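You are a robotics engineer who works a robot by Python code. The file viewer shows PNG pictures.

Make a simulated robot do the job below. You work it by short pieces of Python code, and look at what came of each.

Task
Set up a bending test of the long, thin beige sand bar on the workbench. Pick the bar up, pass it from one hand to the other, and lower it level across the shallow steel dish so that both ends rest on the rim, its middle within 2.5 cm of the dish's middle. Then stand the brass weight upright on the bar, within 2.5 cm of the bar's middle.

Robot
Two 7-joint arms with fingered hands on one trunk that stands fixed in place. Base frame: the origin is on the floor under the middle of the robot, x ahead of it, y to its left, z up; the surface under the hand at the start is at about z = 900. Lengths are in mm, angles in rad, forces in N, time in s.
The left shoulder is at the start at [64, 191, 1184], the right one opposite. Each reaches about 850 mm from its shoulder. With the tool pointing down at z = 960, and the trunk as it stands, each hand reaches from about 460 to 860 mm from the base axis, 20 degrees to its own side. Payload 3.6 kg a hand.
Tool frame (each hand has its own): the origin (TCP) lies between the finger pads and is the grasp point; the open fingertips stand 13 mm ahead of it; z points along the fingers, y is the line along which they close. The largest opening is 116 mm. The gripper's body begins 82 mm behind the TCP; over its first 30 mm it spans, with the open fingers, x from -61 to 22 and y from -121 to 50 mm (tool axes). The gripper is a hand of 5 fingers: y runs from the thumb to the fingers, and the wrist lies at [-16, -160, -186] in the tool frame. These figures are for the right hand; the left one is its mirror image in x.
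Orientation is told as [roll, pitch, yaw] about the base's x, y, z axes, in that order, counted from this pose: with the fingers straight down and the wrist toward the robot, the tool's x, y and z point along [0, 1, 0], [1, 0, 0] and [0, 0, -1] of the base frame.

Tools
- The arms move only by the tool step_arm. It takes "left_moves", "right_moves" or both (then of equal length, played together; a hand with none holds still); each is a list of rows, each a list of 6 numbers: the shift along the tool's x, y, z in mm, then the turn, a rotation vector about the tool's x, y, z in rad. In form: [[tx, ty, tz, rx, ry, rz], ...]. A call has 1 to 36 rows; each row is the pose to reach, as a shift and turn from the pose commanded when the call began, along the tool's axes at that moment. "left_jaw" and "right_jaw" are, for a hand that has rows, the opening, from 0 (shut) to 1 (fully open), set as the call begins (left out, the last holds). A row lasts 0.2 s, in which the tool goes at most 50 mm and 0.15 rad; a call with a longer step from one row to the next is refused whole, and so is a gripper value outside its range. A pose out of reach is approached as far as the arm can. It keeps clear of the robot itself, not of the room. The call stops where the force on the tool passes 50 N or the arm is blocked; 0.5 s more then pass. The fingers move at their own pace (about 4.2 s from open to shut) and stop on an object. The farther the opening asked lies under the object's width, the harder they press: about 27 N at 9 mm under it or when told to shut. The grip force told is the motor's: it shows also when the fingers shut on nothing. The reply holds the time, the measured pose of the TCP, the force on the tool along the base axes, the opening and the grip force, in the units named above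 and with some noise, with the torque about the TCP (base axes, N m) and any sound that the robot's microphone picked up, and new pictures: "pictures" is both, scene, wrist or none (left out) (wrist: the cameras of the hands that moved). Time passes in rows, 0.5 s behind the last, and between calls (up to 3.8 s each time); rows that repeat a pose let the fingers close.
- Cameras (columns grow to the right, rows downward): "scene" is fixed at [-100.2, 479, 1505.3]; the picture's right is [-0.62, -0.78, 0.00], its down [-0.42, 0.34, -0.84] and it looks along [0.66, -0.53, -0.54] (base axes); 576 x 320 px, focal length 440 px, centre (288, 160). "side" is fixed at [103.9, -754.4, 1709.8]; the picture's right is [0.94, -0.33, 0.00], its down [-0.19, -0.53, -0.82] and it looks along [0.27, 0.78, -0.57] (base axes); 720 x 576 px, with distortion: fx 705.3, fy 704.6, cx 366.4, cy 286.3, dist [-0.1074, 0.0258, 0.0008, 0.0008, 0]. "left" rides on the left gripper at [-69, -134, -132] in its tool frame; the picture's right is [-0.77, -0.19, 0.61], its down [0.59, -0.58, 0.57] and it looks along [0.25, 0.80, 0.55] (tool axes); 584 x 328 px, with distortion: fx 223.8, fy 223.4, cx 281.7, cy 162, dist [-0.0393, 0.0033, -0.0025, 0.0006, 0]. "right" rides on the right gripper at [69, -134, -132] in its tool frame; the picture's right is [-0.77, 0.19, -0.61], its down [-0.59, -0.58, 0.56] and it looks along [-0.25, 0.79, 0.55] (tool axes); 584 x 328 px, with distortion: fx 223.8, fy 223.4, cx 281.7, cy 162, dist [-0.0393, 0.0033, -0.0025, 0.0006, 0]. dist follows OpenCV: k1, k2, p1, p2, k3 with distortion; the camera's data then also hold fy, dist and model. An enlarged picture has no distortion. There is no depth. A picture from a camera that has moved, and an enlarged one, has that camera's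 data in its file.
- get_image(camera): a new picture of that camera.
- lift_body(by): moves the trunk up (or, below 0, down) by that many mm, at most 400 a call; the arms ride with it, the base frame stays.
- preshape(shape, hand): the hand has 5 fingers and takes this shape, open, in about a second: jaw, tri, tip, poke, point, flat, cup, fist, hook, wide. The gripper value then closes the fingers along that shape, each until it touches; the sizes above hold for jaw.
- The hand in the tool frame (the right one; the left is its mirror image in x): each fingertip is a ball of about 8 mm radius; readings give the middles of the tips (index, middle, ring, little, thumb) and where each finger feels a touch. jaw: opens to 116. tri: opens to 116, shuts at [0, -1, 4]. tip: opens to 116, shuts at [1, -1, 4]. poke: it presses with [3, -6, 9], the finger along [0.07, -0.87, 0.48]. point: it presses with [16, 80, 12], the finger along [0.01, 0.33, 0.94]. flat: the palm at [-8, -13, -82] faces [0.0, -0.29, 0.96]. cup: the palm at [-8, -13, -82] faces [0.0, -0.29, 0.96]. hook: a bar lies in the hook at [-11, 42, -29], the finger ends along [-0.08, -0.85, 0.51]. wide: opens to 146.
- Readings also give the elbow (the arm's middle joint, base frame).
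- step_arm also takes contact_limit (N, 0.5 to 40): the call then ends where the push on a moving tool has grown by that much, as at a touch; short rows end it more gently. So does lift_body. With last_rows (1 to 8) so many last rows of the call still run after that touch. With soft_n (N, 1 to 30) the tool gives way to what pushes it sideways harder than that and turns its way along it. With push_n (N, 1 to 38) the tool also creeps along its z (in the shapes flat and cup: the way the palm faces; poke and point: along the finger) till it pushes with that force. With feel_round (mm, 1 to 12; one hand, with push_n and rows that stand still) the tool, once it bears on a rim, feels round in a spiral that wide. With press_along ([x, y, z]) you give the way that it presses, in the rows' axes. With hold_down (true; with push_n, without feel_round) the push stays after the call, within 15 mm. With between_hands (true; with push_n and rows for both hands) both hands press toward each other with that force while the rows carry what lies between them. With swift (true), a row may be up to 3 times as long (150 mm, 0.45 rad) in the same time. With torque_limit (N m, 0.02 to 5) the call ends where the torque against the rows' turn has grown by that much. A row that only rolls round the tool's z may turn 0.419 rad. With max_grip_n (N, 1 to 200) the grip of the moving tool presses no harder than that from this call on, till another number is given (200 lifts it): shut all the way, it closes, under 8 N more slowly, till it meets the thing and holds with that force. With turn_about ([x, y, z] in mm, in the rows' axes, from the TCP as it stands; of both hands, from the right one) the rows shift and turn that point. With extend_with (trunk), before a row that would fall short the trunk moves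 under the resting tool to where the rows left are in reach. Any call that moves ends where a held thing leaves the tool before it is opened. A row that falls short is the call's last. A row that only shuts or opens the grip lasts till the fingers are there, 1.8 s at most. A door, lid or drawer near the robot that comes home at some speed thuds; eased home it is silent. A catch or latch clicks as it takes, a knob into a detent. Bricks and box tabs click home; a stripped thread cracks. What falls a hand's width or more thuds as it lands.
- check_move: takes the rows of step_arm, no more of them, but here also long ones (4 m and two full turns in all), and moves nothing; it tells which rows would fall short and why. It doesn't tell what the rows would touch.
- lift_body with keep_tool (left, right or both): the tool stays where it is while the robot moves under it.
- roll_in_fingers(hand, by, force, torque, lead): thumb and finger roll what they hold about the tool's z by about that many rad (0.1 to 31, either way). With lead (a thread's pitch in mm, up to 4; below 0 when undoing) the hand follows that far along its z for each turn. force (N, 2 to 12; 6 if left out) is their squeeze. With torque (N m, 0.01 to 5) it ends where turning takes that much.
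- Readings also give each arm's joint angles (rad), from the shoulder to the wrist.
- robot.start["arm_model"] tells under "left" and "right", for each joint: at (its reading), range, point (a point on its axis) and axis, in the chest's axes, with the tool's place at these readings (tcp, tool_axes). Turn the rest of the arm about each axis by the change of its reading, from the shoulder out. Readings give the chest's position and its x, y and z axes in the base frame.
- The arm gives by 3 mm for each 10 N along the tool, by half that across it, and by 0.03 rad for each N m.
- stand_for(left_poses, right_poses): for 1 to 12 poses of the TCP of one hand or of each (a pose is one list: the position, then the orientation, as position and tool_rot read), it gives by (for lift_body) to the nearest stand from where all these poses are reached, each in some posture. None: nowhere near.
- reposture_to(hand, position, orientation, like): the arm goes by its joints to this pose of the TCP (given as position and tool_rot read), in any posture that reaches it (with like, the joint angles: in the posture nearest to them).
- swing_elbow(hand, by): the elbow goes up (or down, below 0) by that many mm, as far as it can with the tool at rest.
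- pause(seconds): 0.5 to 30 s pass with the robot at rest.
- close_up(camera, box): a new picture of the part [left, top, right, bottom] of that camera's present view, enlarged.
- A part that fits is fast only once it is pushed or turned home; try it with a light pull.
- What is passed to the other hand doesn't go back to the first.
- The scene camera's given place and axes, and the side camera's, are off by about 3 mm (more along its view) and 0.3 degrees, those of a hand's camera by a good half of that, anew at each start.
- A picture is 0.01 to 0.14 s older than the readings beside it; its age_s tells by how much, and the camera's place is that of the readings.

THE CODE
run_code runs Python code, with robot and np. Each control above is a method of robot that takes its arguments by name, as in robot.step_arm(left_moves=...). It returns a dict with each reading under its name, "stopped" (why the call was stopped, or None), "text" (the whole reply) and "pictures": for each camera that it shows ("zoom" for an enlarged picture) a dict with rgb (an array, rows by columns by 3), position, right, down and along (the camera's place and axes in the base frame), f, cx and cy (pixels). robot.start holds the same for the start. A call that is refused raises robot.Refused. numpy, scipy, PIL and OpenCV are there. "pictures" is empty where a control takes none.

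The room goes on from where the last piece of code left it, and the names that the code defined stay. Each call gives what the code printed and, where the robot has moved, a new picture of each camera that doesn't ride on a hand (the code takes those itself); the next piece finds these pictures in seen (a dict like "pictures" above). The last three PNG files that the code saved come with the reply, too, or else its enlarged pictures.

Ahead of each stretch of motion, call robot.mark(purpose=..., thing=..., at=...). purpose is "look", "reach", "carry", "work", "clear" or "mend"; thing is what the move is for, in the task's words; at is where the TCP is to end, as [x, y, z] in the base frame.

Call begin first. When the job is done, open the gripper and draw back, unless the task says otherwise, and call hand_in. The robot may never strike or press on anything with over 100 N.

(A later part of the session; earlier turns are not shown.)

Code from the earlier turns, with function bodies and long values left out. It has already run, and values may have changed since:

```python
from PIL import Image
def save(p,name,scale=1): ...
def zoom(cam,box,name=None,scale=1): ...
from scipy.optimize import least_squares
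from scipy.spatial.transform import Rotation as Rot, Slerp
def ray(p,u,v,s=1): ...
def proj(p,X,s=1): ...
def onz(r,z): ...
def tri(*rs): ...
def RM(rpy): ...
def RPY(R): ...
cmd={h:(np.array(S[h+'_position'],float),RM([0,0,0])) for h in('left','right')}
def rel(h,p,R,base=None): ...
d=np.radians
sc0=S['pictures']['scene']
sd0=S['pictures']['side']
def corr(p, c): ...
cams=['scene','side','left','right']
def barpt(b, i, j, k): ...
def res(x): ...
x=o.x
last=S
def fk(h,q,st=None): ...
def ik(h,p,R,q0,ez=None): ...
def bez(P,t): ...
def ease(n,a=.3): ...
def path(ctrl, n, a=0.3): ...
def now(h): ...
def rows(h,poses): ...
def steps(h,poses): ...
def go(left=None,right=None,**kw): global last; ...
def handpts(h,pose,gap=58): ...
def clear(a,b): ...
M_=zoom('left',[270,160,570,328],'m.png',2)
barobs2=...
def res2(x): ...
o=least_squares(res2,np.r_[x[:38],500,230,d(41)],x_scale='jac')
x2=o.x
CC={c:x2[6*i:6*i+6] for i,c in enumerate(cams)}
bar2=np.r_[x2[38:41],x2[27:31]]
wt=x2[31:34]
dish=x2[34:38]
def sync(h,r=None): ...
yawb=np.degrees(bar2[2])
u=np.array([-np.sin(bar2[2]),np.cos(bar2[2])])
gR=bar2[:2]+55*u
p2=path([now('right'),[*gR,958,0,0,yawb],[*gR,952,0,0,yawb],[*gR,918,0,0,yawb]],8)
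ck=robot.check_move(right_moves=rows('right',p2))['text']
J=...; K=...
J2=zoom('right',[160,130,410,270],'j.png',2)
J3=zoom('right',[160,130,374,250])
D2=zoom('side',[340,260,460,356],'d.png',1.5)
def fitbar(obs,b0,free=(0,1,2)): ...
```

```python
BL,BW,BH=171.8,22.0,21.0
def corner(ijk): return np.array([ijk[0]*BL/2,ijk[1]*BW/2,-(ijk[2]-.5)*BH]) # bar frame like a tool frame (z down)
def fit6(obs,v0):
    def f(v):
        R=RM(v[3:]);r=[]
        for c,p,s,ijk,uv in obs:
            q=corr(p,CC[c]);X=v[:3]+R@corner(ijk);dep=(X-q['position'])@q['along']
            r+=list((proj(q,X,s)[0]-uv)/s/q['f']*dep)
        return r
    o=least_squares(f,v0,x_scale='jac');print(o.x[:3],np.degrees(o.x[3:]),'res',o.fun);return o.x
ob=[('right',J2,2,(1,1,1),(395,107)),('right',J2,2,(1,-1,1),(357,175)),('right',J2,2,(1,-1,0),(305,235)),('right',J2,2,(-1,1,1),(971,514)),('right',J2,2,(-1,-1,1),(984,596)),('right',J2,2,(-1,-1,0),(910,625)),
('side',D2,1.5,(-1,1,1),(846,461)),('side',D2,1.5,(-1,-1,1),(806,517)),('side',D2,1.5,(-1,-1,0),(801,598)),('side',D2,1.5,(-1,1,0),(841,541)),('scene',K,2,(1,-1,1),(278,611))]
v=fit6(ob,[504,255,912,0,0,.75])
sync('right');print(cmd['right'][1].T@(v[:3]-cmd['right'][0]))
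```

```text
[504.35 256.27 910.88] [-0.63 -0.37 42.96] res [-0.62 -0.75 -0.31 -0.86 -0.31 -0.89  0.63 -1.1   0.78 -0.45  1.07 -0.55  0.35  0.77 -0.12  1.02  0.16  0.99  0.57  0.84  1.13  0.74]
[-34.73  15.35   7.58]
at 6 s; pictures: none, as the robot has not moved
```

```python
yawb=np.degrees(v[5]);u=np.array([-np.sin(v[5]),np.cos(v[5])])
gR=v[:2]+54*u;print(gR)
p3=path([now('right'),[*gR,917.5,0,0,yawb]],3);p3=p3+[p3[-1]]*4
robot.mark(purpose='reach',thing='sand bar',at=[float(gR[0]),float(gR[1]),917.5])
r=go(right=p3,right_jaw=0,max_grip_n=20)
J2=zoom('right',[200,150,450,290],'j.png',2)
D2=zoom('side',[340,260,460,356],'d.png',1.5)
```

```text
[467.55 295.8 ]
clock: 7.8
left_position: [531.3, 276.2, 1121.6]
left_tool_rot: [0.001, 0.002, -0.001]
left_wrist_force: [0.5, -0.5, -1.2]
left_mean force: [0.13, -0.01, 0.1]
left_moment: [0.0, -0.02, 0.0]
left_finger_gap: 115.8
left_grip_force: 0.1
left_shape: jaw
left_fingertips: [[-8.7, 65.6, 4.8], [9.9, 66.1, 5.1], [27.7, 66.3, -0.2], [43.7, 65.6, -19.6], [-0.3, -67.1, 3.9]]
left_joint angles: [0.801, 0.927, 0.134, 2.114, 0.869, -1.883, 0.531]
left_elbow: [253.3, 417.0, 1073.7]
right_position: [466.3, 294.9, 917.2]
right_tool_rot: [-0.002, -0.001, 0.747]
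right_wrist_force: [-1.1, 0.4, 0.6]
right_mean force: [0.02, -0.03, -0.22]
right_moment: [-0.02, -0.01, -0.04]
right_finger_gap: 27.6
right_grip_force: 20.2
right_shape: jaw
right_fingertips: [[8.9, 19.1, 3.3], [-10.9, 28.1, 4.5], [-26.3, 20.9, -0.5], [-44.3, 24.4, -16.9], [-0.3, -14.5, 4.5]]
right_touch: [[9.1, 14.2, 4.3], -, [-27.2, 15.7, -1.3], -, [0.3, -8.3, 2.4]]
right_joint angles: [1.201, 0.012, -1.056, 1.534, 0.405, -1.251, 0.836]
right_elbow: [334.8, -109.0, 1043.2]
right joints allow a turn about the tool's z of: [0.698, -1.222]
trunk travel left (down, up): [-374.0, 388.0]
chest position: [30.0, 0.1, 1181.3]
chest axes: [[0.9953, 0.0, -0.0968], [0.0, 1.0, -0.0003], [0.0968, 0.0003, 0.9953]]
at 8 s; pictures: scene, side, j.png, d.png
```

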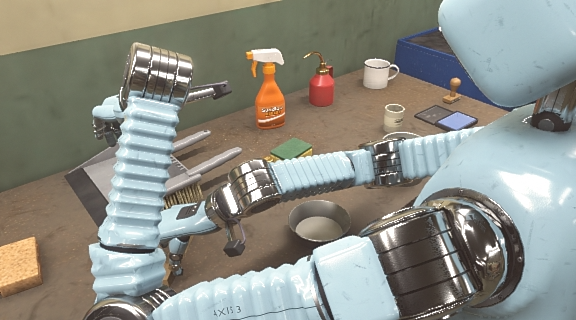

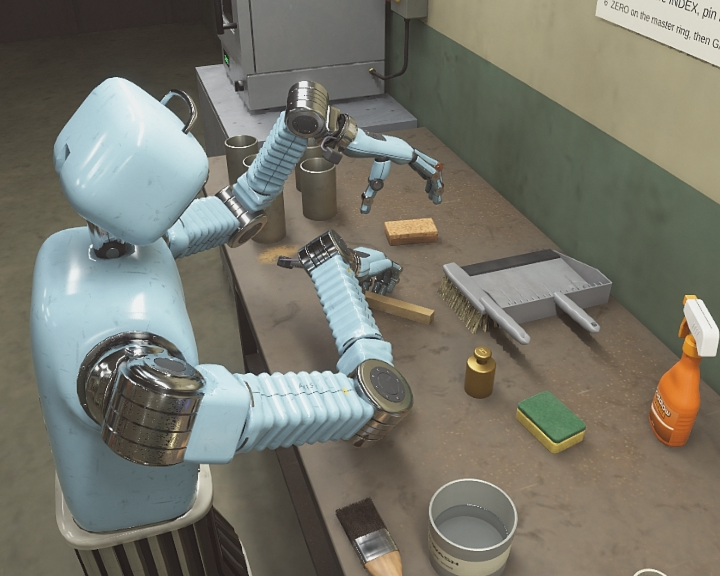

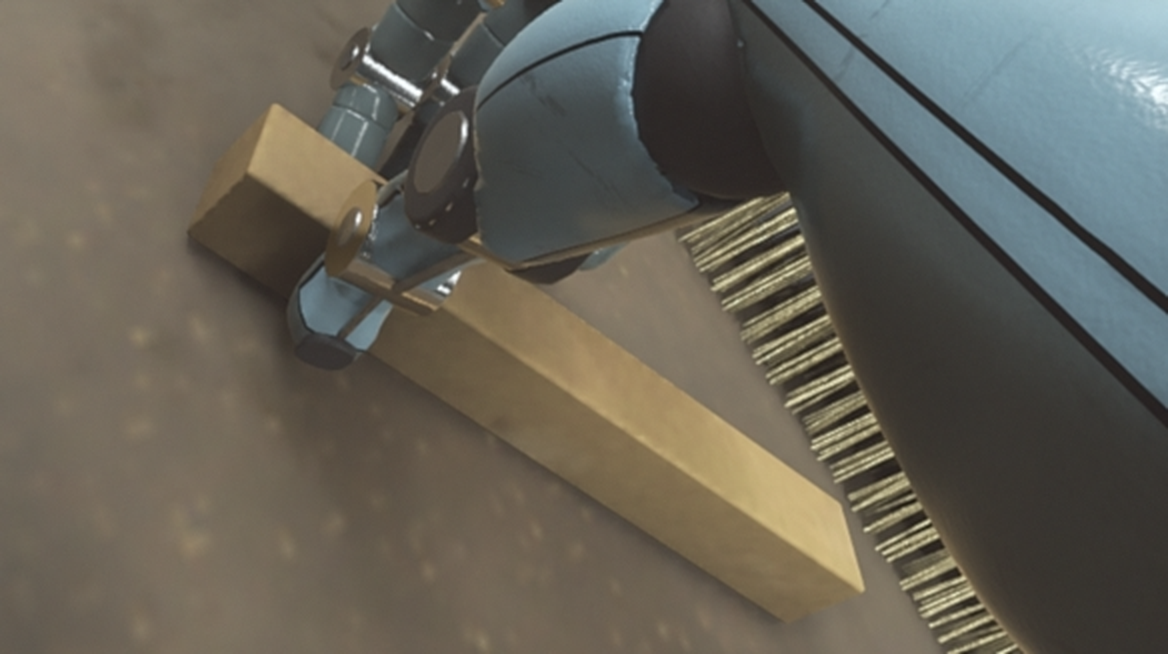

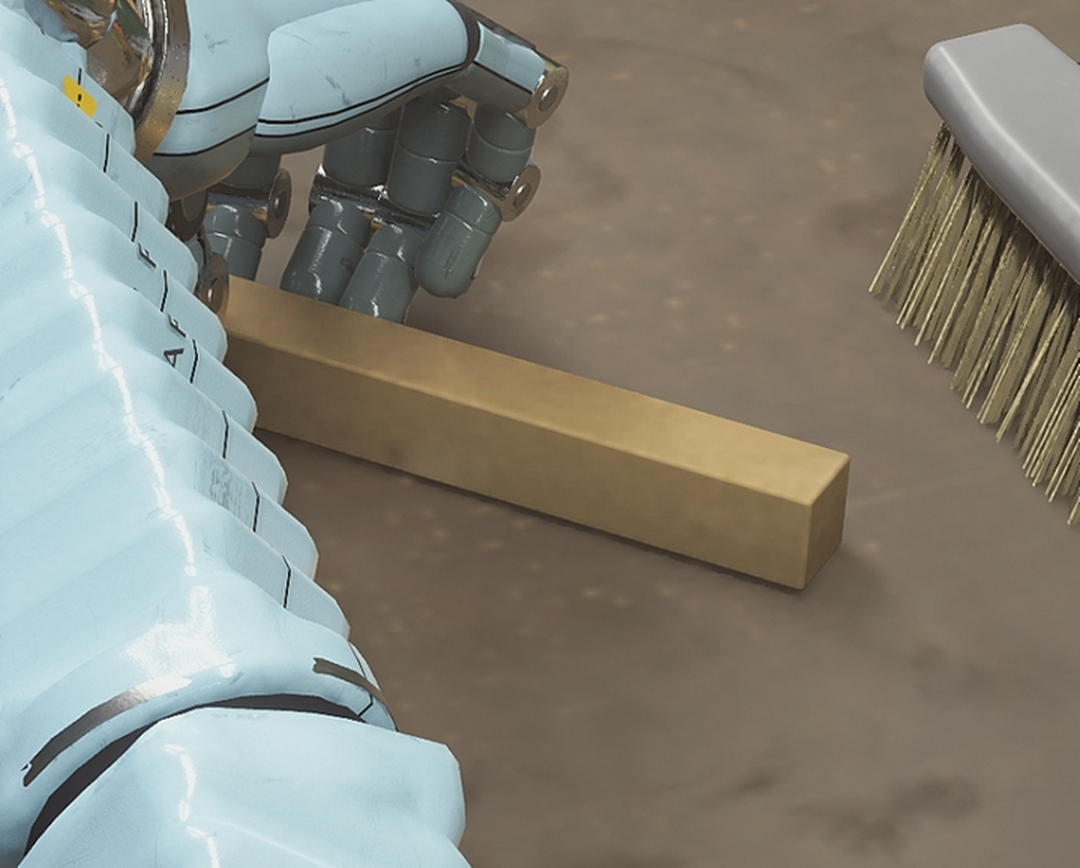

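```python
sync('right');sync('left')
hy=97;Rh=RM([0,0,d(hy)]);cH=np.array([440,50,1025.])
pR=cH+Rh@[54,0,0];pL=cH+Rh@[-40,3,-45]
print(pR,pL)
N=18
n0=now('right')
pr=path([n0,n0+[0,-5,75,0,0,0],[420,150,1015,0,0,70],[*pR,0,0,hy]],15);pr+= [pr[-1]]*(N-len(pr))
pl=path([now('left'),[560,300,1185,0,0,-30],[530,170,1160,0,0,-78],[pL[0]+10,pL[1],1130,0,0,hy-180],[*pL,0,0,hy-180]],N)
def barpts(pose,off):
    P=np.array([[off[0]+s,off[1],off[2]] for s in np.linspace(-76,76,12)]);return P@pose[1].T+pose[0],np.full(12,15.)
print(steps('right',pr),steps('left',pl))
for i,(a,b) in enumerate(zip(pr,pl)):
    g=max(52,116-i*5.5)
    print(a[0],b[0],round(clear(handpts('right',a,22),handpts('left',b,g))),round(clear(barpts(a,[-54,3,6]),handpts('left',b,g))),barpts(a,[-54,3,6])[0][0])
print(robot.check_move(right_moves=rows('right',pr),left_moves=rows('left',pl))['text'])
```

```text
[ 386.4    43.42 1025.  ] [ 479.34   57.85 1070.  ]
(np.float64(26.67507730531093), 0.09006417109998342) (np.float64(29.509475236279776), 0.127210809321401)
[466.2  294.19 923.23] [ 532.22  276.92 1123.66] 44 177 [556.84 200.94 917.49]
[464.82 288.99 939.28] [ 534.64  278.33 1129.23] 46 166 [556.78 197.04 933.53]
[460.67 275.31 958.06] [ 537.63  278.59 1136.75] 42 156 [556.55 187.45 952.29]
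[454.3  255.09 973.89] [ 540.18  275.88 1144.39] 43 152 [555.94 173.96 968.09]
[447.03 232.37 985.82] [ 541.55  269.33 1150.74] 54 155 [554.77 159.54 979.98]
[439.61 209.29 994.79] [ 541.52  259.33 1155.1 ] 68 158 [552.98 145.6  988.92]
[ 432.15  186.18 1001.82] [ 540.21  246.57 1157.53] 80 152 [550.51 132.31 995.93]
[ 424.72  163.15 1007.49] [ 537.75  231.4  1158.23] 85 145 [ 547.27  119.67 1001.57]
[ 417.35  140.29 1012.14] [ 534.22  214.04 1157.32] 80 137 [ 543.23  107.7  1006.19]
[ 410.06  117.64 1015.99] [ 529.65  194.65 1154.79] 75 128 [ 538.34   96.35 1010.03]
[ 402.88   95.26 1019.21] [ 524.04  173.32 1150.55] 69 117 [ 532.56   85.59 1013.23]
[ 396.26   74.52 1021.77] [ 517.33  150.12 1144.31] 62 105 [ 526.29   76.   1015.78]
[ 390.97   57.86 1023.58] [ 509.43  125.17 1135.52] 53 91 [ 520.56   68.54 1017.58]
[ 387.57   47.12 1024.65] [ 500.51   99.75 1123.46] 42 76 [ 516.53   63.84 1018.65]
[ 386.4    43.42 1025.  ] [ 491.56   77.45 1107.91] 27 61 [ 515.07   62.24 1019.  ]
[ 386.4    43.42 1025.  ] [ 484.26   62.95 1090.07] 15 48 [ 515.07   62.24 1019.  ]
[ 386.4    43.42 1025.  ] [ 480.35   58.2  1075.41] 10 37 [ 515.07   62.24 1019.  ]
[ 386.4    43.42 1025.  ] [ 479.34   57.85 1070.  ] 10 32 [ 515.07   62.24 1019.  ]
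every row is in reach
left fingertips at the last pose, as now bent (base frame): [[478.0, -9.0, 1066.0], [497.0, -7.0, 1066.0], [515.0, -5.0, 1071.0], [531.0, -3.0, 1091.0], [471.0, 124.0, 1067.0]]
right fingertips at the last pose, as now bent (base frame): [[378.0, 61.0, 1021.0], [395.0, 72.0, 1021.0], [413.0, 68.0, 1025.0], [430.0, 73.0, 1041.0], [391.0, 29.0, 1021.0]]
at 8 s; pictures: scene, side
```

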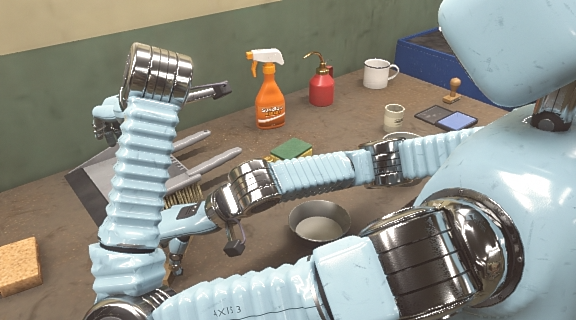

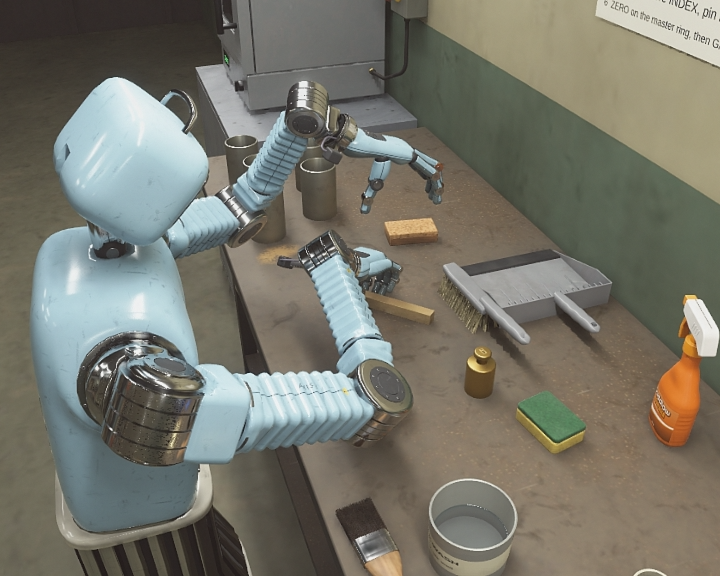

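```python
pL=cH+Rh@[-52,3,-42]
pl=path([now('left'),[560,300,1185,0,0,-30],[535,170,1160,0,0,-78],[pL[0]+10,pL[1],1125,0,0,hy-180],[*pL,0,0,hy-180]],N)
ck=robot.check_move(right_moves=rows('right',pr),left_moves=rows('left',pl))['text']
assert 'every row' in ck, ck
robot.mark(purpose='carry',thing='sand bar',at=[float(a) for a in pR])
r=go(left=pl,right=pr,left_jaw=0.45,pictures='wrist')
L1=r['pictures']['left'];save(L1,'l.png',2)
J4=zoom('right',[200,150,450,290],'j.png',2)
print(proj(sc0,cH),proj(sd0,cH))
c=proj(sc0,cH)[0];K4=zoom('scene',[int(c[0]-100),int(c[1]-70),int(c[0]+100),int(c[1]+45)],'k.png',2)
```

```text
clock: 11.8
left_position: [491.4, 59.3, 1067.5]
left_tool_rot: [0.0, -0.005, -1.446]
left_wrist_force: [0.2, 1.4, -0.6]
left_moment: [-0.01, 0.0, 0.03]
left_finger_gap: 52.0
left_grip_force: 0.1
left_shape: jaw
left_fingertips: [[-9.4, 33.6, 5.2], [9.8, 33.6, 3.8], [26.3, 35.5, -0.3], [43.7, 38.8, -17.1], [0.2, -34.9, 5.5]]
left_joint angles: [0.962, 0.702, -0.173, 1.759, 1.604, -1.639, -0.496]
left_elbow: [306.6, 345.3, 1061.4]
right_position: [390.1, 43.8, 1024.8]
right_tool_rot: [0.003, -0.003, 1.696]
right_wrist_force: [0.2, 0.5, -1.1]
right_moment: [-0.04, 0.08, -0.01]
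right_finger_gap: 29.2
right_grip_force: 20.2
right_shape: jaw
right_fingertips: [[8.8, 20.0, 5.5], [-10.4, 28.1, 3.5], [-26.6, 21.7, 0.0], [-44.0, 23.5, -15.9], [1.0, -13.6, 0.9]]
right_touch: [[9.1, 15.5, 4.0], -, [-26.6, 16.8, -1.7], -, [0.9, -5.9, -2.9]]
right_joint angles: [1.033, 0.768, -0.595, 2.025, 1.709, -1.295, -0.412]
right_elbow: [315.6, -345.8, 1080.5]
left joints allow a turn about the tool's z of: [1.047, -1.745]
right joints allow a turn about the tool's z of: [0.873, -1.047]
trunk travel left (down, up): [-374.0, 388.0]
chest position: [30.2, -0.2, 1181.1]
chest axes: [[0.9953, 0.0001, -0.0971], [-0.0001, 1.0, -0.0001], [0.0971, 0.0001, 0.9953]]
[[286.56 175.21]] [[397.64 332.83]]
at 12 s; pictures: scene, side, l.png, j.png, k.png
```

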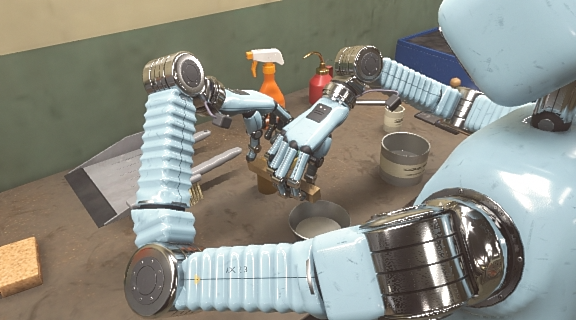

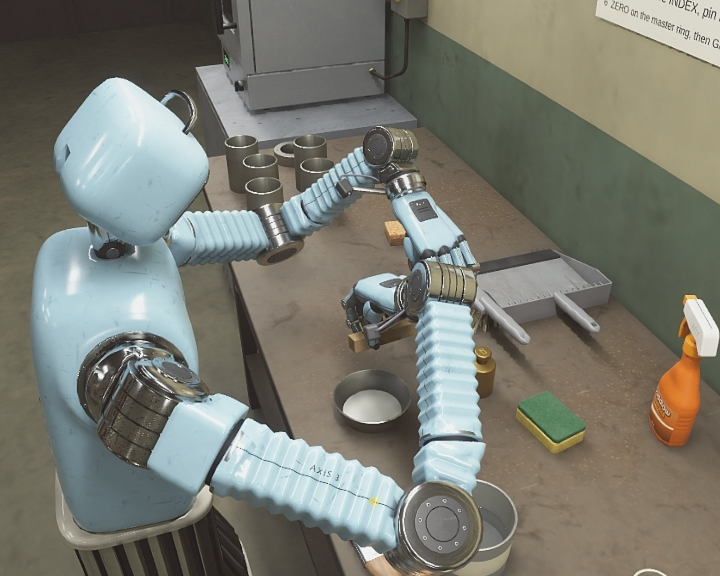

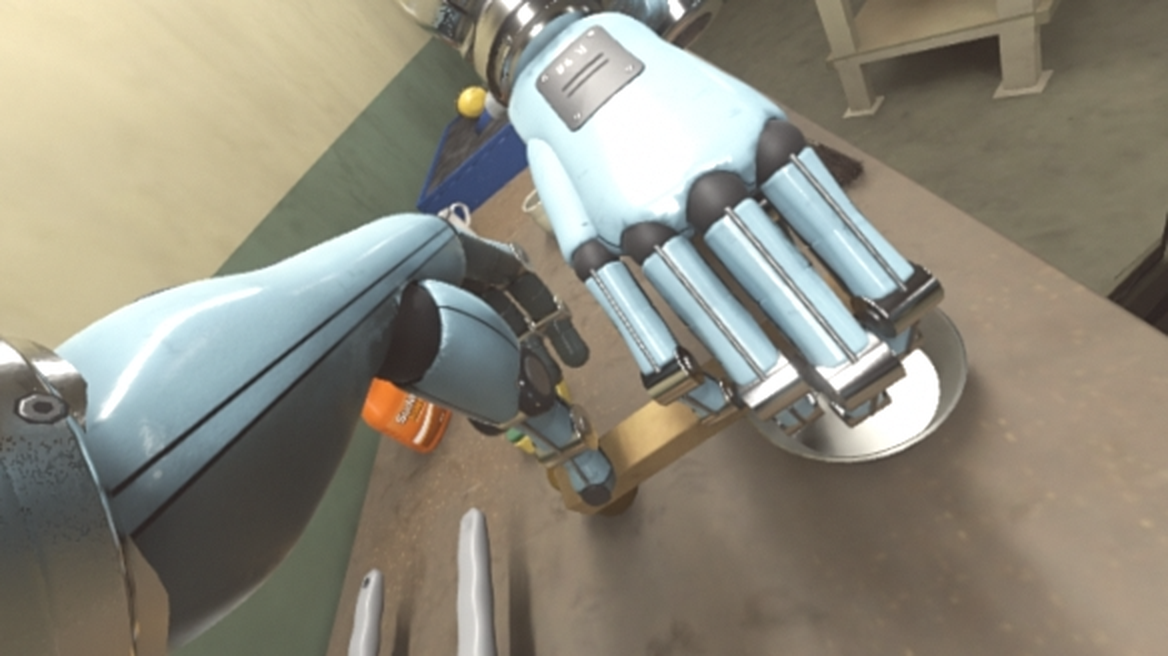

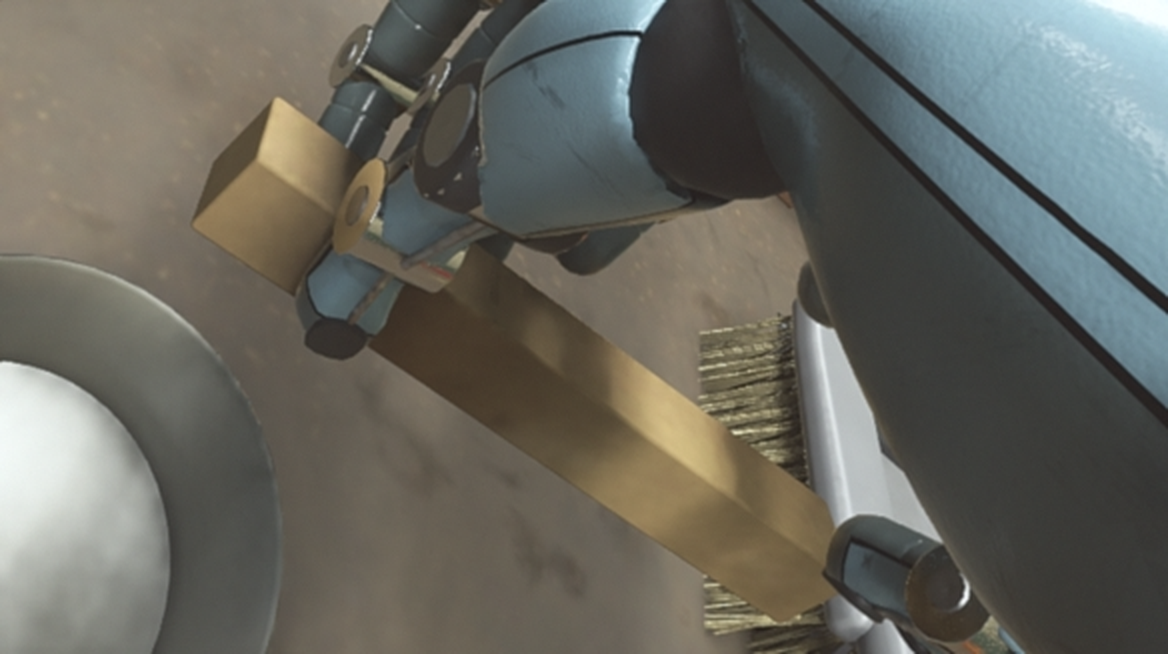

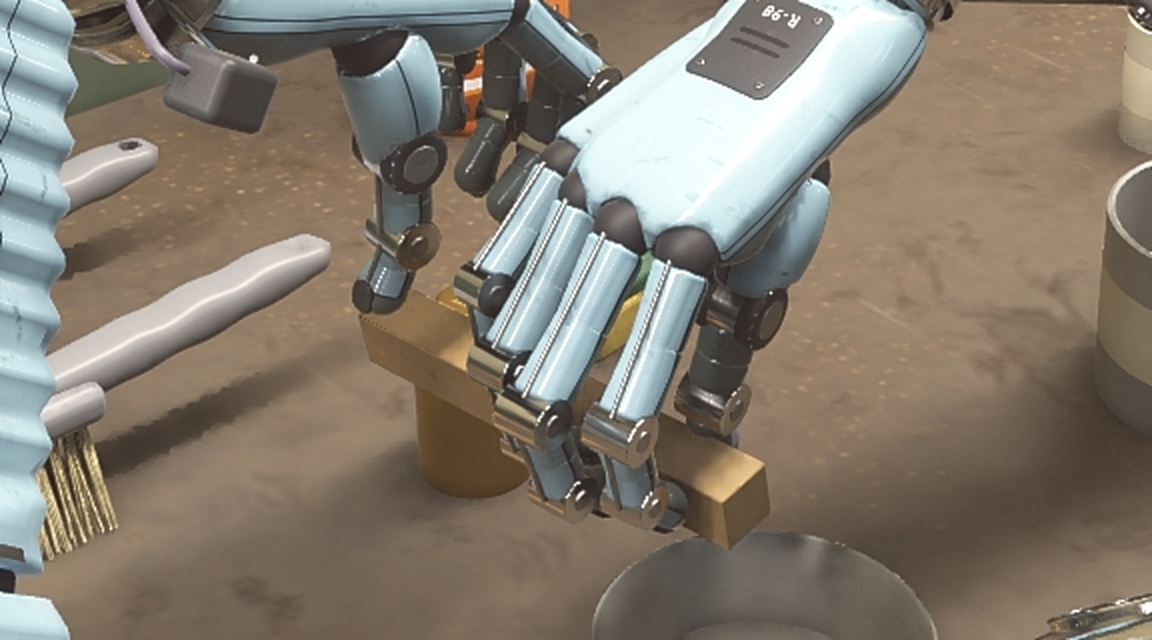

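```python
D4=zoom('side',[325,280,445,376],'d.png',1.5)
M4=zoom('left',[240,160,420,280],'m.png',2)
ob=[('right',J4,2,(1,1,1),(276,96)),('right',J4,2,(1,-1,1),(256,161)),('right',J4,2,(1,-1,0),(191,224)),('right',J4,2,(-1,-1,0),(778,622)),
('scene',K4,2,(1,1,1),(722,502)),('scene',K4,2,(1,-1,1),(765,464)),('scene',K4,2,(1,-1,0),(772,511)),('scene',K4,2,(1,1,0),(729,550)),('scene',K4,2,(-1,1,1),(359,319)),('scene',K4,2,(-1,1,0),(369,361))]
v4=fit6(ob,[444,52,1019,d(-15),0,d(97)])
sync('right');sync('left')
print(cmd['right'][1].T@(v4[:3]-cmd['right'][0]),np.degrees(Rot.from_matrix(cmd['right'][1].T@RM(v4[3:])).as_rotvec()))
from PIL import ImageDraw
import itertools
def drawbar(c,p,v,name,s=2):
    im=Image.fromarray(p['rgb'].astype(np.uint8));im=im.resize((int(im.width*s),int(im.height*s)),Image.LANCZOS);dr=ImageDraw.Draw(im)
    q=corr(p,CC[c])
    for ijk in itertools.product((1,-1),(1,-1),(0,1)):
        a=proj(q,v[:3]+RM(v[3:])@corner(ijk),s)[0];dr.ellipse([a[0]-3,a[1]-3,a[0]+3,a[1]+3],outline='red');dr.text(a+4,str(ijk),fill='red')
    im.save(name)
drawbar('side',D4,v4,'d.png',1.5);drawbar('left',M4,v4,'m.png')
```

```text
[ 443.9    55.08 1018.  ] [ 1.89  7.89 98.34] res [ 1.26  0.06  1.13  0.16  1.03  0.39  0.66 -0.42  0.71  0.42  0.89  0.51  0.2   0.75  0.28  0.37  0.46 -0.22  0.52  0.88]
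[-54.81   4.45   6.65] [ 8.08  1.64 -1.02]
at 12 s; pictures: d.png, m.png
```

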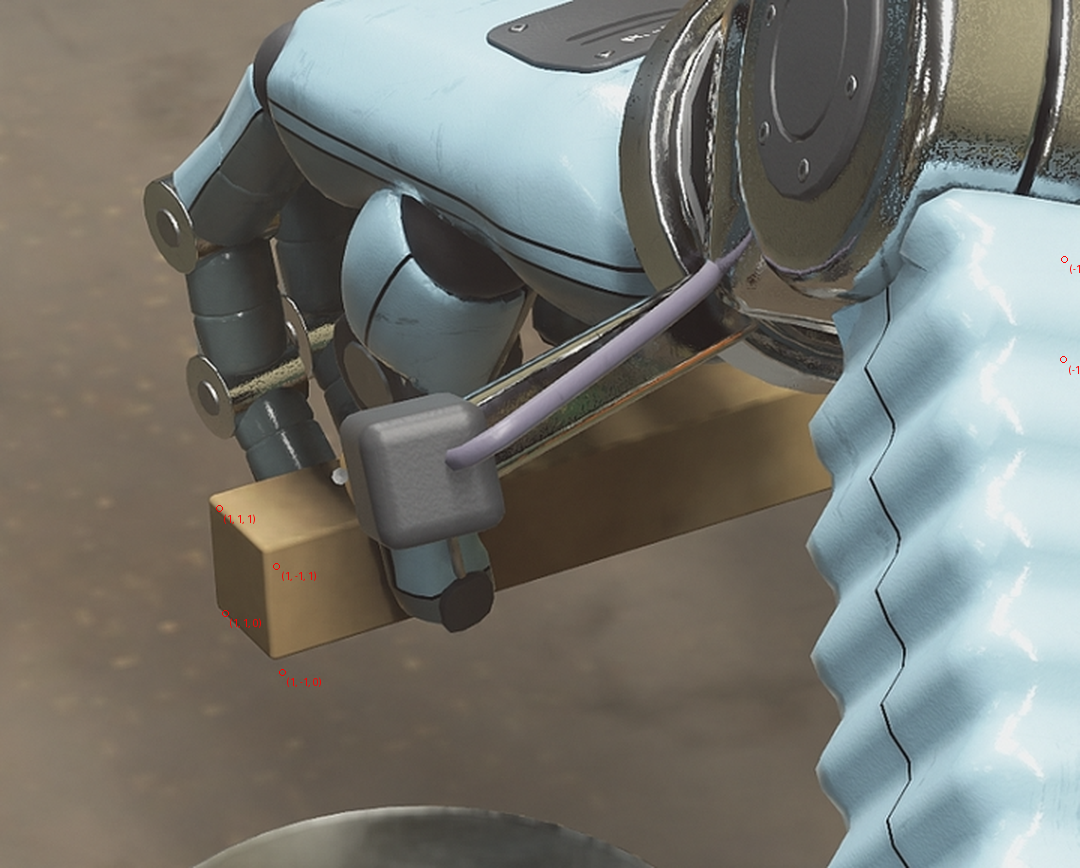

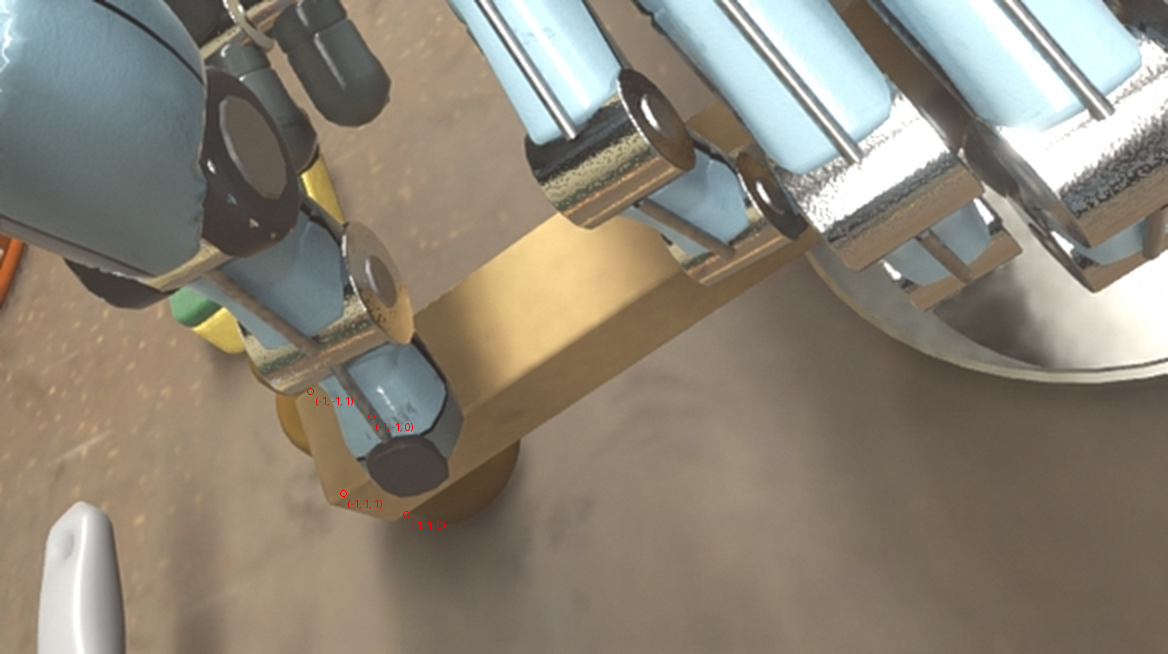

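```python
ob+= [('side',D4,1.5,(1,1,1),(209,497)),('side',D4,1.5,(1,-1,1),(265,553)),('side',D4,1.5,(1,-1,0),(272,659)),('side',D4,1.5,(1,1,0),(217,605)),('left',M4,2,(-1,1,1),(331,505)),('left',M4,2,(-1,1,0),(393,523)),('left',M4,2,(-1,-1,1),(294,398))]
def fit6o(obs,v0,so=1.5,dims=False):
    cs=sorted({o[0] for o in obs})
    def f(w):
        v=np.array(v0)+w[:6];R=RM(v[3:]);r=[]
        for c,p,s,ijk,uv in obs:
            q=corr(p,CC[c]);X=v[:3]+R@(corner(ijk)*(1+w[6:9]));dep=(X-q['position'])@q['along'];i=cs.index(c)
            r+=list(((proj(q,X,s)[0]-uv)/s/q['f']*dep-w[9+2*i:11+2*i])/.4)
        return np.r_[r,w[9:]/so,w[6:9]/(.05 if dims else 1e-4)]
    o=least_squares(f,np.zeros(9+2*len(cs)),x_scale='jac');v=np.array(v0)+o.x[:6]
    print(v[:3],np.degrees(v[3:]),'dims',np.array([BL,BW,BH])*(1+o.x[6:9]),cs,o.x[9:],'rms',np.std(o.fun[:2*len(obs)])*.4);return v
v4=fit6o(ob,v4,dims=True)
for h in('right','left'): print(h,cmd[h][1].T@(v4[:3]-cmd[h][0]))
print(np.degrees(Rot.from_matrix(cmd['right'][1].T@RM(v4[3:])).as_rotvec()))
print(RM(v4[3:]))
```

```text
[ 444.04   55.89 1018.96] [ 1.95  9.39 98.28] dims [172.1   22.12  20.86] ['left', 'right', 'scene', 'side'] [ 2.06 -1.07  2.01 -0.96 -0.19  0.03  1.35  0.6 ] rms 0.19970759831884694
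right [-55.04   5.24   5.69]
left [-47.42  -2.75  48.52]
[ 9.58  1.69 -0.93]
[[-0.99 -0.14 -0.01]
 [-0.14  0.98 -0.17]
 [ 0.03 -0.16 -0.99]]
at 12 s; pictures: none, as the robot has not moved
```

```python
Rz=lambda a:Rot.from_euler('z',a,degrees=True).as_matrix()
Ry=lambda a:Rot.from_euler('y',a,degrees=True).as_matrix()
Rx=lambda a:Rot.from_euler('x',a,degrees=True).as_matrix()
RbL=RM(v4[3:])@Rz(180)
gL=v4[:3]+RbL@[40,0,-6.5];RgL=RbL@Rx(3)@Ry(-6)
eL=np.degrees(RPY(RgL));print(gL,eL,np.degrees(RPY(RbL)))
p4=path([now('left'),[*(gL+RbL@[3,0,-24]),*eL],[*gL,*eL]],6)
print(steps('left',p4),[round(clear(handpts('right',cmd['right'],22),handpts('left',b,52))) for b in p4])
ck=robot.check_move(left_moves=rows('left',p4))['text'];print(ck)
assert 'every row' in ck
robot.mark(purpose='reach',thing='sand bar',at=[float(a) for a in gL])
r=go(left=p4)
M5=zoom('left',[200,150,420,280],'m.png',2)
J5=zoom('right',[200,150,450,290],'j.png',2)
sync('left');print(cmd['left'][1].T@(v4[:3]-cmd['left'][0]),RbL.T@(cmd['left'][0]-v4[:3]))
```

```text
[ 483.7    62.51 1024.03] [ -7.94  -6.39 -81.82] [ -1.95  -9.39 -81.72]
(np.float64(12.277012428382063), 0.04465694342486087) [19, 20, 22, 23, 24, 24]
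every row is in reach
left fingertips at the last pose, as now bent (base frame): [[479.0, 27.0, 1025.0], [498.0, 30.0, 1023.0], [515.0, 31.0, 1025.0], [534.0, 33.0, 1039.0], [478.0, 96.0, 1016.0]]
clock: 13.4
left_position: [483.6, 62.0, 1024.7]
left_tool_rot: [-0.135, -0.11, -1.431]
left_wrist_force: [-0.5, 0.0, 0.6]
left_moment: [0.0, 0.01, -0.01]
left_finger_gap: 52.0
left_grip_force: 0.1
left_shape: jaw
left_fingertips: [[-9.4, 33.6, 5.2], [9.8, 33.6, 3.8], [26.3, 35.5, -0.3], [43.7, 38.8, -17.1], [0.2, -34.9, 5.5]]
left_joint angles: [0.822, 0.661, -0.138, 1.707, 1.66, -1.592, -0.56]
left_elbow: [283.1, 344.6, 1024.9]
right_position: [390.1, 43.6, 1024.7]
right_tool_rot: [0.005, -0.003, 1.693]
right_wrist_force: [0.2, -0.1, -0.7]
right_moment: [0.01, 0.07, 0.01]
right_finger_gap: 29.2
right_grip_force: 20.2
right_shape: jaw
right_fingertips: [[8.8, 20.0, 5.5], [-10.4, 28.1, 3.5], [-26.6, 21.7, 0.0], [-44.0, 23.5, -15.9], [1.0, -13.6, 0.9]]
right_touch: [[9.1, 15.3, 4.4], -, [-27.1, 17.7, -0.7], -, [0.6, -6.1, -2.6]]
right_joint angles: [1.033, 0.768, -0.595, 2.025, 1.709, -1.295, -0.412]
right_elbow: [315.6, -345.8, 1080.5]
left joints allow a turn about the tool's z of: [1.047, -1.745]
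trunk travel left (down, up): [-374.0, 388.0]
chest position: [30.3, -0.4, 1181.1]
chest axes: [[0.9953, 0.0, -0.0972], [0.0, 1.0, 0.0001], [0.0972, -0.0001, 0.9953]]
[-38.89  -0.1   11.1 ] [39.81  0.59 -7.08]
at 13 s; pictures: scene, side, m.png, j.png
```

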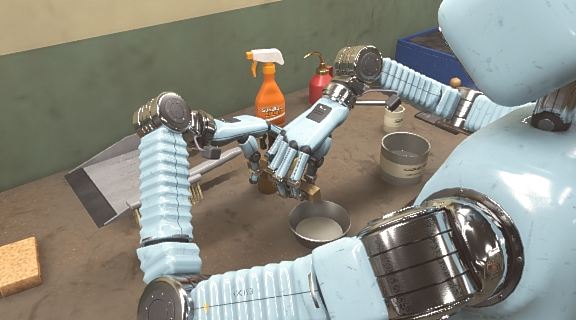

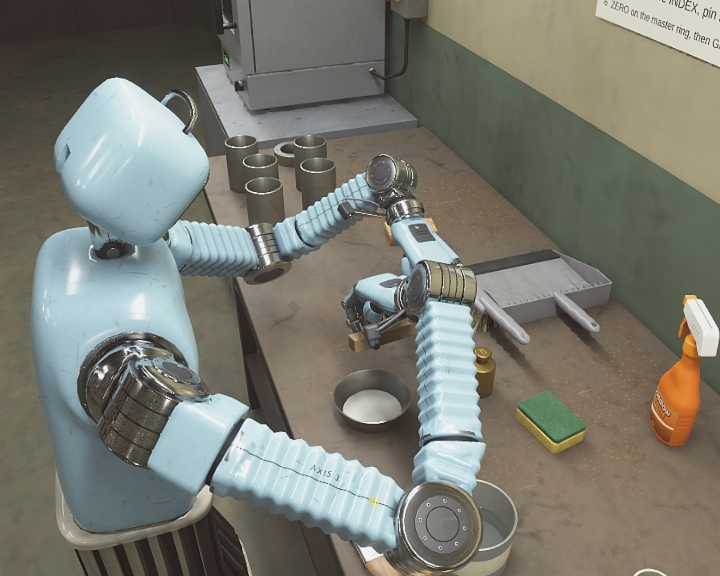

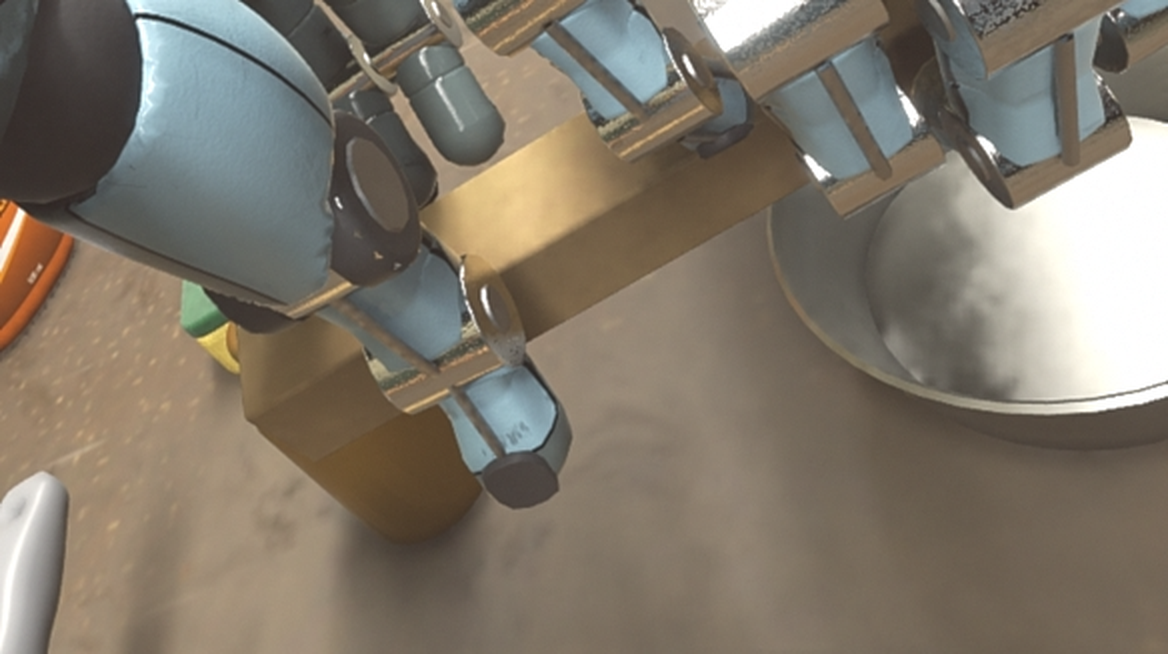

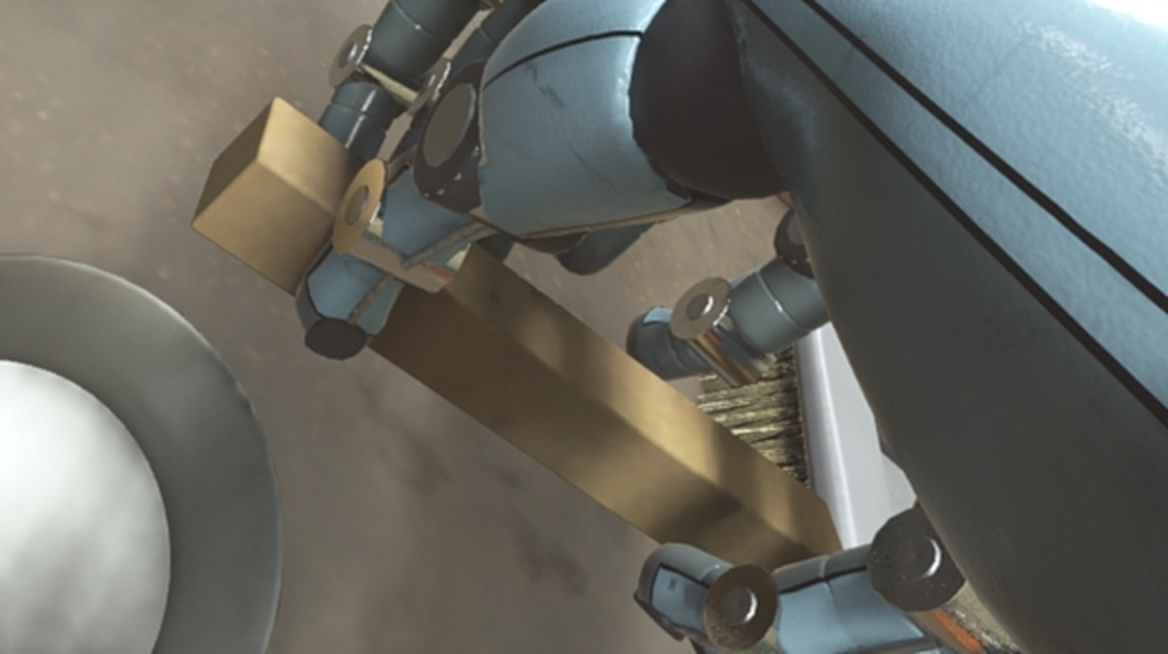

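```python
robot.mark(purpose='reach',thing='sand bar',at=[float(a) for a in cmd['left'][0]])
r=go(left=[cmd['left']],left_jaw=0,max_grip_n=18)
M5=zoom('left',[200,150,420,280],'m.png',2)
J5=zoom('right',[200,150,450,290],'j.png',2)
```

```text
clock: 15.3
left_position: [484.0, 62.2, 1024.2]
left_tool_rot: [-0.133, -0.111, -1.433]
left_wrist_force: [0.3, -0.8, -0.2]
left_mean force: [-0.08, -0.16, 0.02]
left_moment: [-0.04, 0.0, -0.01]
left_finger_gap: 19.3
left_grip_force: 17.8
left_shape: jaw
left_fingertips: [[-9.0, 16.0, 4.0], [10.3, 15.8, 3.8], [26.9, 16.2, -1.1], [43.8, 13.9, -17.4], [0.2, -16.3, 4.3]]
left_touch: [[-9.7, 10.6, 3.9], [10.6, 11.3, 4.1], [26.7, 10.0, 0.2], -, [0.1, -12.5, 5.5]]
left_joint angles: [0.822, 0.661, -0.138, 1.705, 1.66, -1.592, -0.564]
left_elbow: [283.5, 346.5, 1023.5]
right_position: [390.1, 43.8, 1024.9]
right_tool_rot: [0.006, -0.002, 1.698]
right_wrist_force: [0.3, 0.2, -1.3]
right_mean force: [-0.1, -0.09, -1.25]
right_moment: [0.01, 0.02, 0.03]
right_finger_gap: 29.2
right_grip_force: 20.0
right_shape: jaw
right_fingertips: [[8.8, 20.0, 5.5], [-10.4, 28.1, 3.5], [-26.6, 21.7, 0.0], [-44.0, 23.5, -15.9], [1.0, -13.6, 0.9]]
right_touch: [[9.5, 14.8, 4.3], -, [-28.5, 16.9, -2.1], -, [1.1, -5.6, -2.7]]
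right_joint angles: [1.033, 0.768, -0.595, 2.025, 1.709, -1.295, -0.414]
right_elbow: [315.6, -345.8, 1080.5]
left joints allow a turn about the tool's z of: [1.047, -1.745]
trunk travel left (down, up): [-374.0, 388.0]
chest position: [30.2, -0.2, 1181.1]
chest axes: [[0.9953, 0.0, -0.0971], [0.0, 1.0, -0.0001], [0.0971, 0.0001, 0.9953]]
at 15 s; pictures: scene, side, m.png, j.png
```

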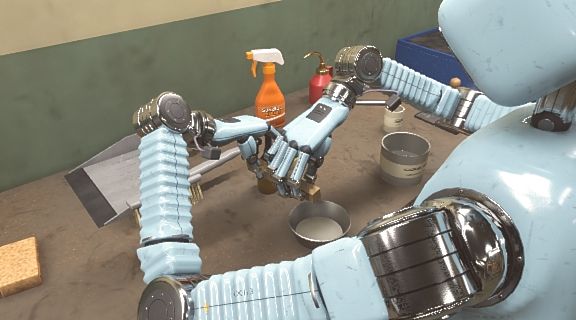

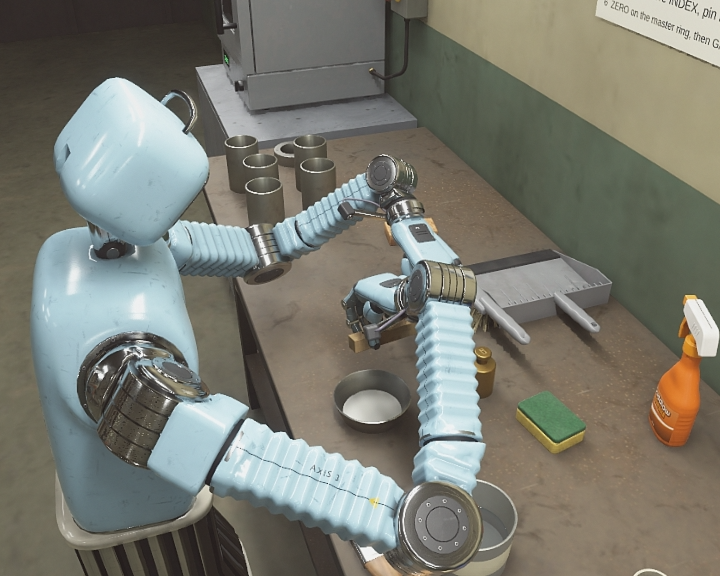

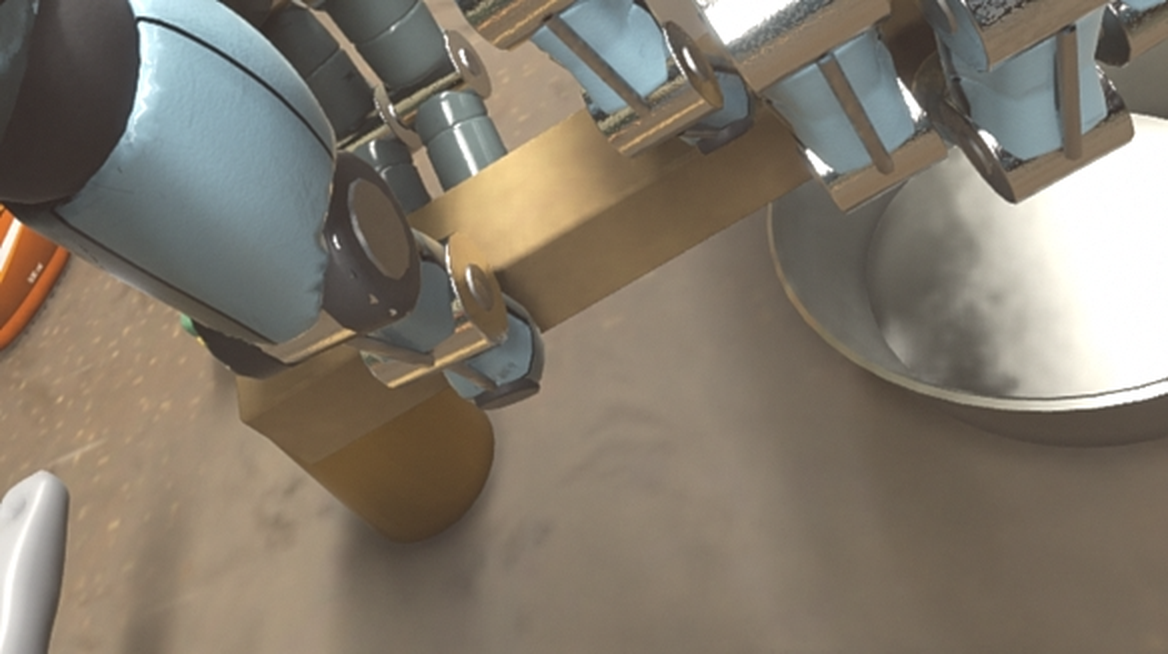

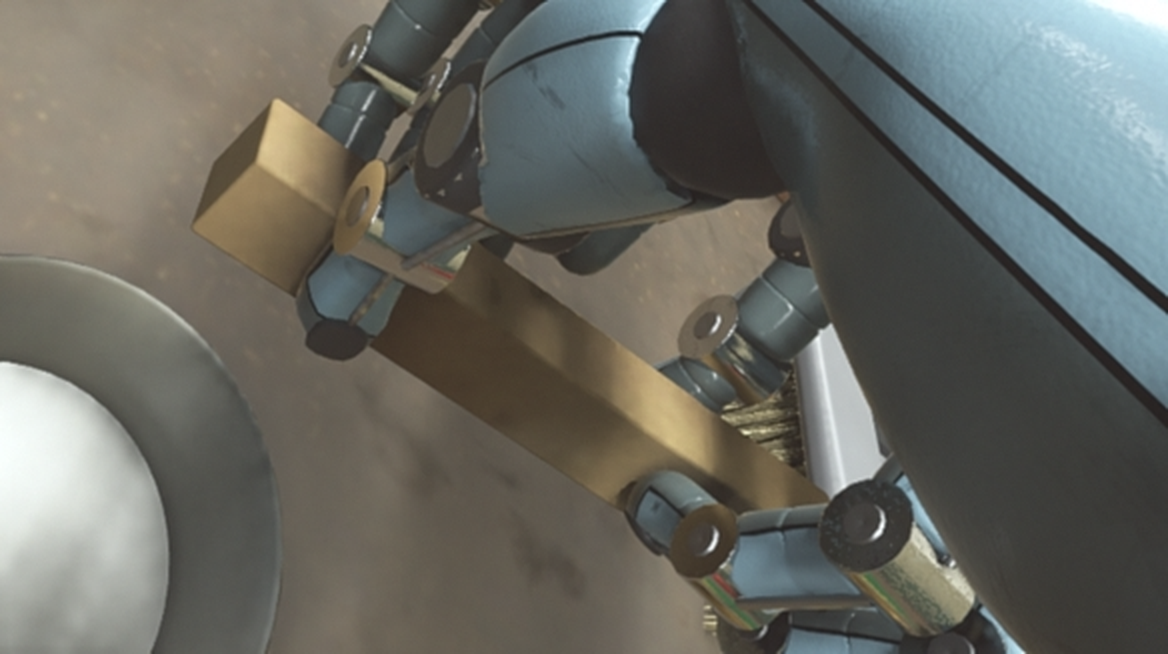

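```python
sync('right');n0=now('right')
park=[455,-195,1105,0,0,75]
p5=[cmd['right']]*3+path([n0,n0+[-3,0,75,0,0,0],[375,10,1105,0,0,97],[390,-120,1105,0,0,90],park],12)
sync('left')
bp=barpts((v4[:3],RM(v4[3:])),[0,0,0])
print(steps('right',p5),[(round(clear(handpts('right',a,58),handpts('left',cmd['left'],20))),round(clear(handpts('right',a,58),bp))) for a in p5])
ck=robot.check_move(right_moves=rows('right',p5))['text'];print(ck)
assert 'every row' in ck
robot.mark(purpose='clear',thing='sand bar',at=park[:3])
r=go(right=p5,right_jaw=0.55,pictures='wrist')
M6=zoom('left',[230,110,530,280],'m.png',2)
save(r['pictures']['right'],'r.png',2)
K6=zoom('scene',[226,135,346,205],'k.png',2)
```

```text
(np.float64(33.4225372984074), 0.05920267116582675) [(23, 9), (23, 9), (23, 9), (24, 9), (26, 17), (31, 31), (34, 45), (43, 63), (58, 85), (78, 110), (100, 136), (123, 162), (141, 184), (151, 198), (154, 203)]
every row is in reach
right fingertips at the last pose, as now bent (base frame): [[450.0, -174.0, 1100.0], [470.0, -172.0, 1101.0], [485.0, -181.0, 1105.0], [502.0, -185.0, 1121.0], [450.0, -208.0, 1104.0]]
clock: 19.5
left_position: [484.6, 62.4, 1024.1]
left_tool_rot: [-0.132, -0.109, -1.431]
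left_wrist_force: [0.3, -0.3, 0.3]
left_moment: [-0.03, -0.06, 0.0]
left_finger_gap: 14.6
left_grip_force: 18.3
left_shape: jaw
left_fingertips: [[-9.0, 16.0, 4.0], [10.3, 15.8, 3.8], [26.9, 16.2, -1.1], [43.7, 12.2, -17.8], [-0.1, -18.6, 3.9]]
left_touch: [[-8.7, 10.7, 3.6], [9.0, 10.5, 3.5], [27.3, 9.2, -1.0], [43.9, 8.9, -11.6], [-0.7, -12.7, 4.2]]
left_joint angles: [0.82, 0.661, -0.138, 1.707, 1.658, -1.59, -0.564]
left_elbow: [282.6, 346.9, 1023.1]
right_position: [454.5, -196.8, 1106.5]
right_tool_rot: [-0.003, 0.0, 1.309]
right_wrist_force: [-0.5, -0.1, 0.4]
right_moment: [0.0, -0.02, 0.0]
right_finger_gap: 63.2
right_grip_force: 0.0
right_shape: jaw
right_fingertips: [[7.9, 38.7, 5.0], [-9.7, 39.8, 3.7], [-26.5, 39.4, 0.0], [-44.3, 42.8, -16.9], [0.4, -40.7, 4.5]]
right_joint angles: [0.77, 1.25, -0.101, 1.826, 2.014, -1.466, -0.597]
right_elbow: [209.5, -463.5, 1137.5]
right joints allow a turn about the tool's z of: [3.84, -1.047]
trunk travel left (down, up): [-374.0, 388.0]
chest position: [30.3, -0.3, 1181.3]
chest axes: [[0.9953, 0.0, -0.0971], [0.0, 1.0, 0.0], [0.0971, 0.0, 0.9953]]
at 20 s; pictures: scene, side, m.png, r.png, k.png
```

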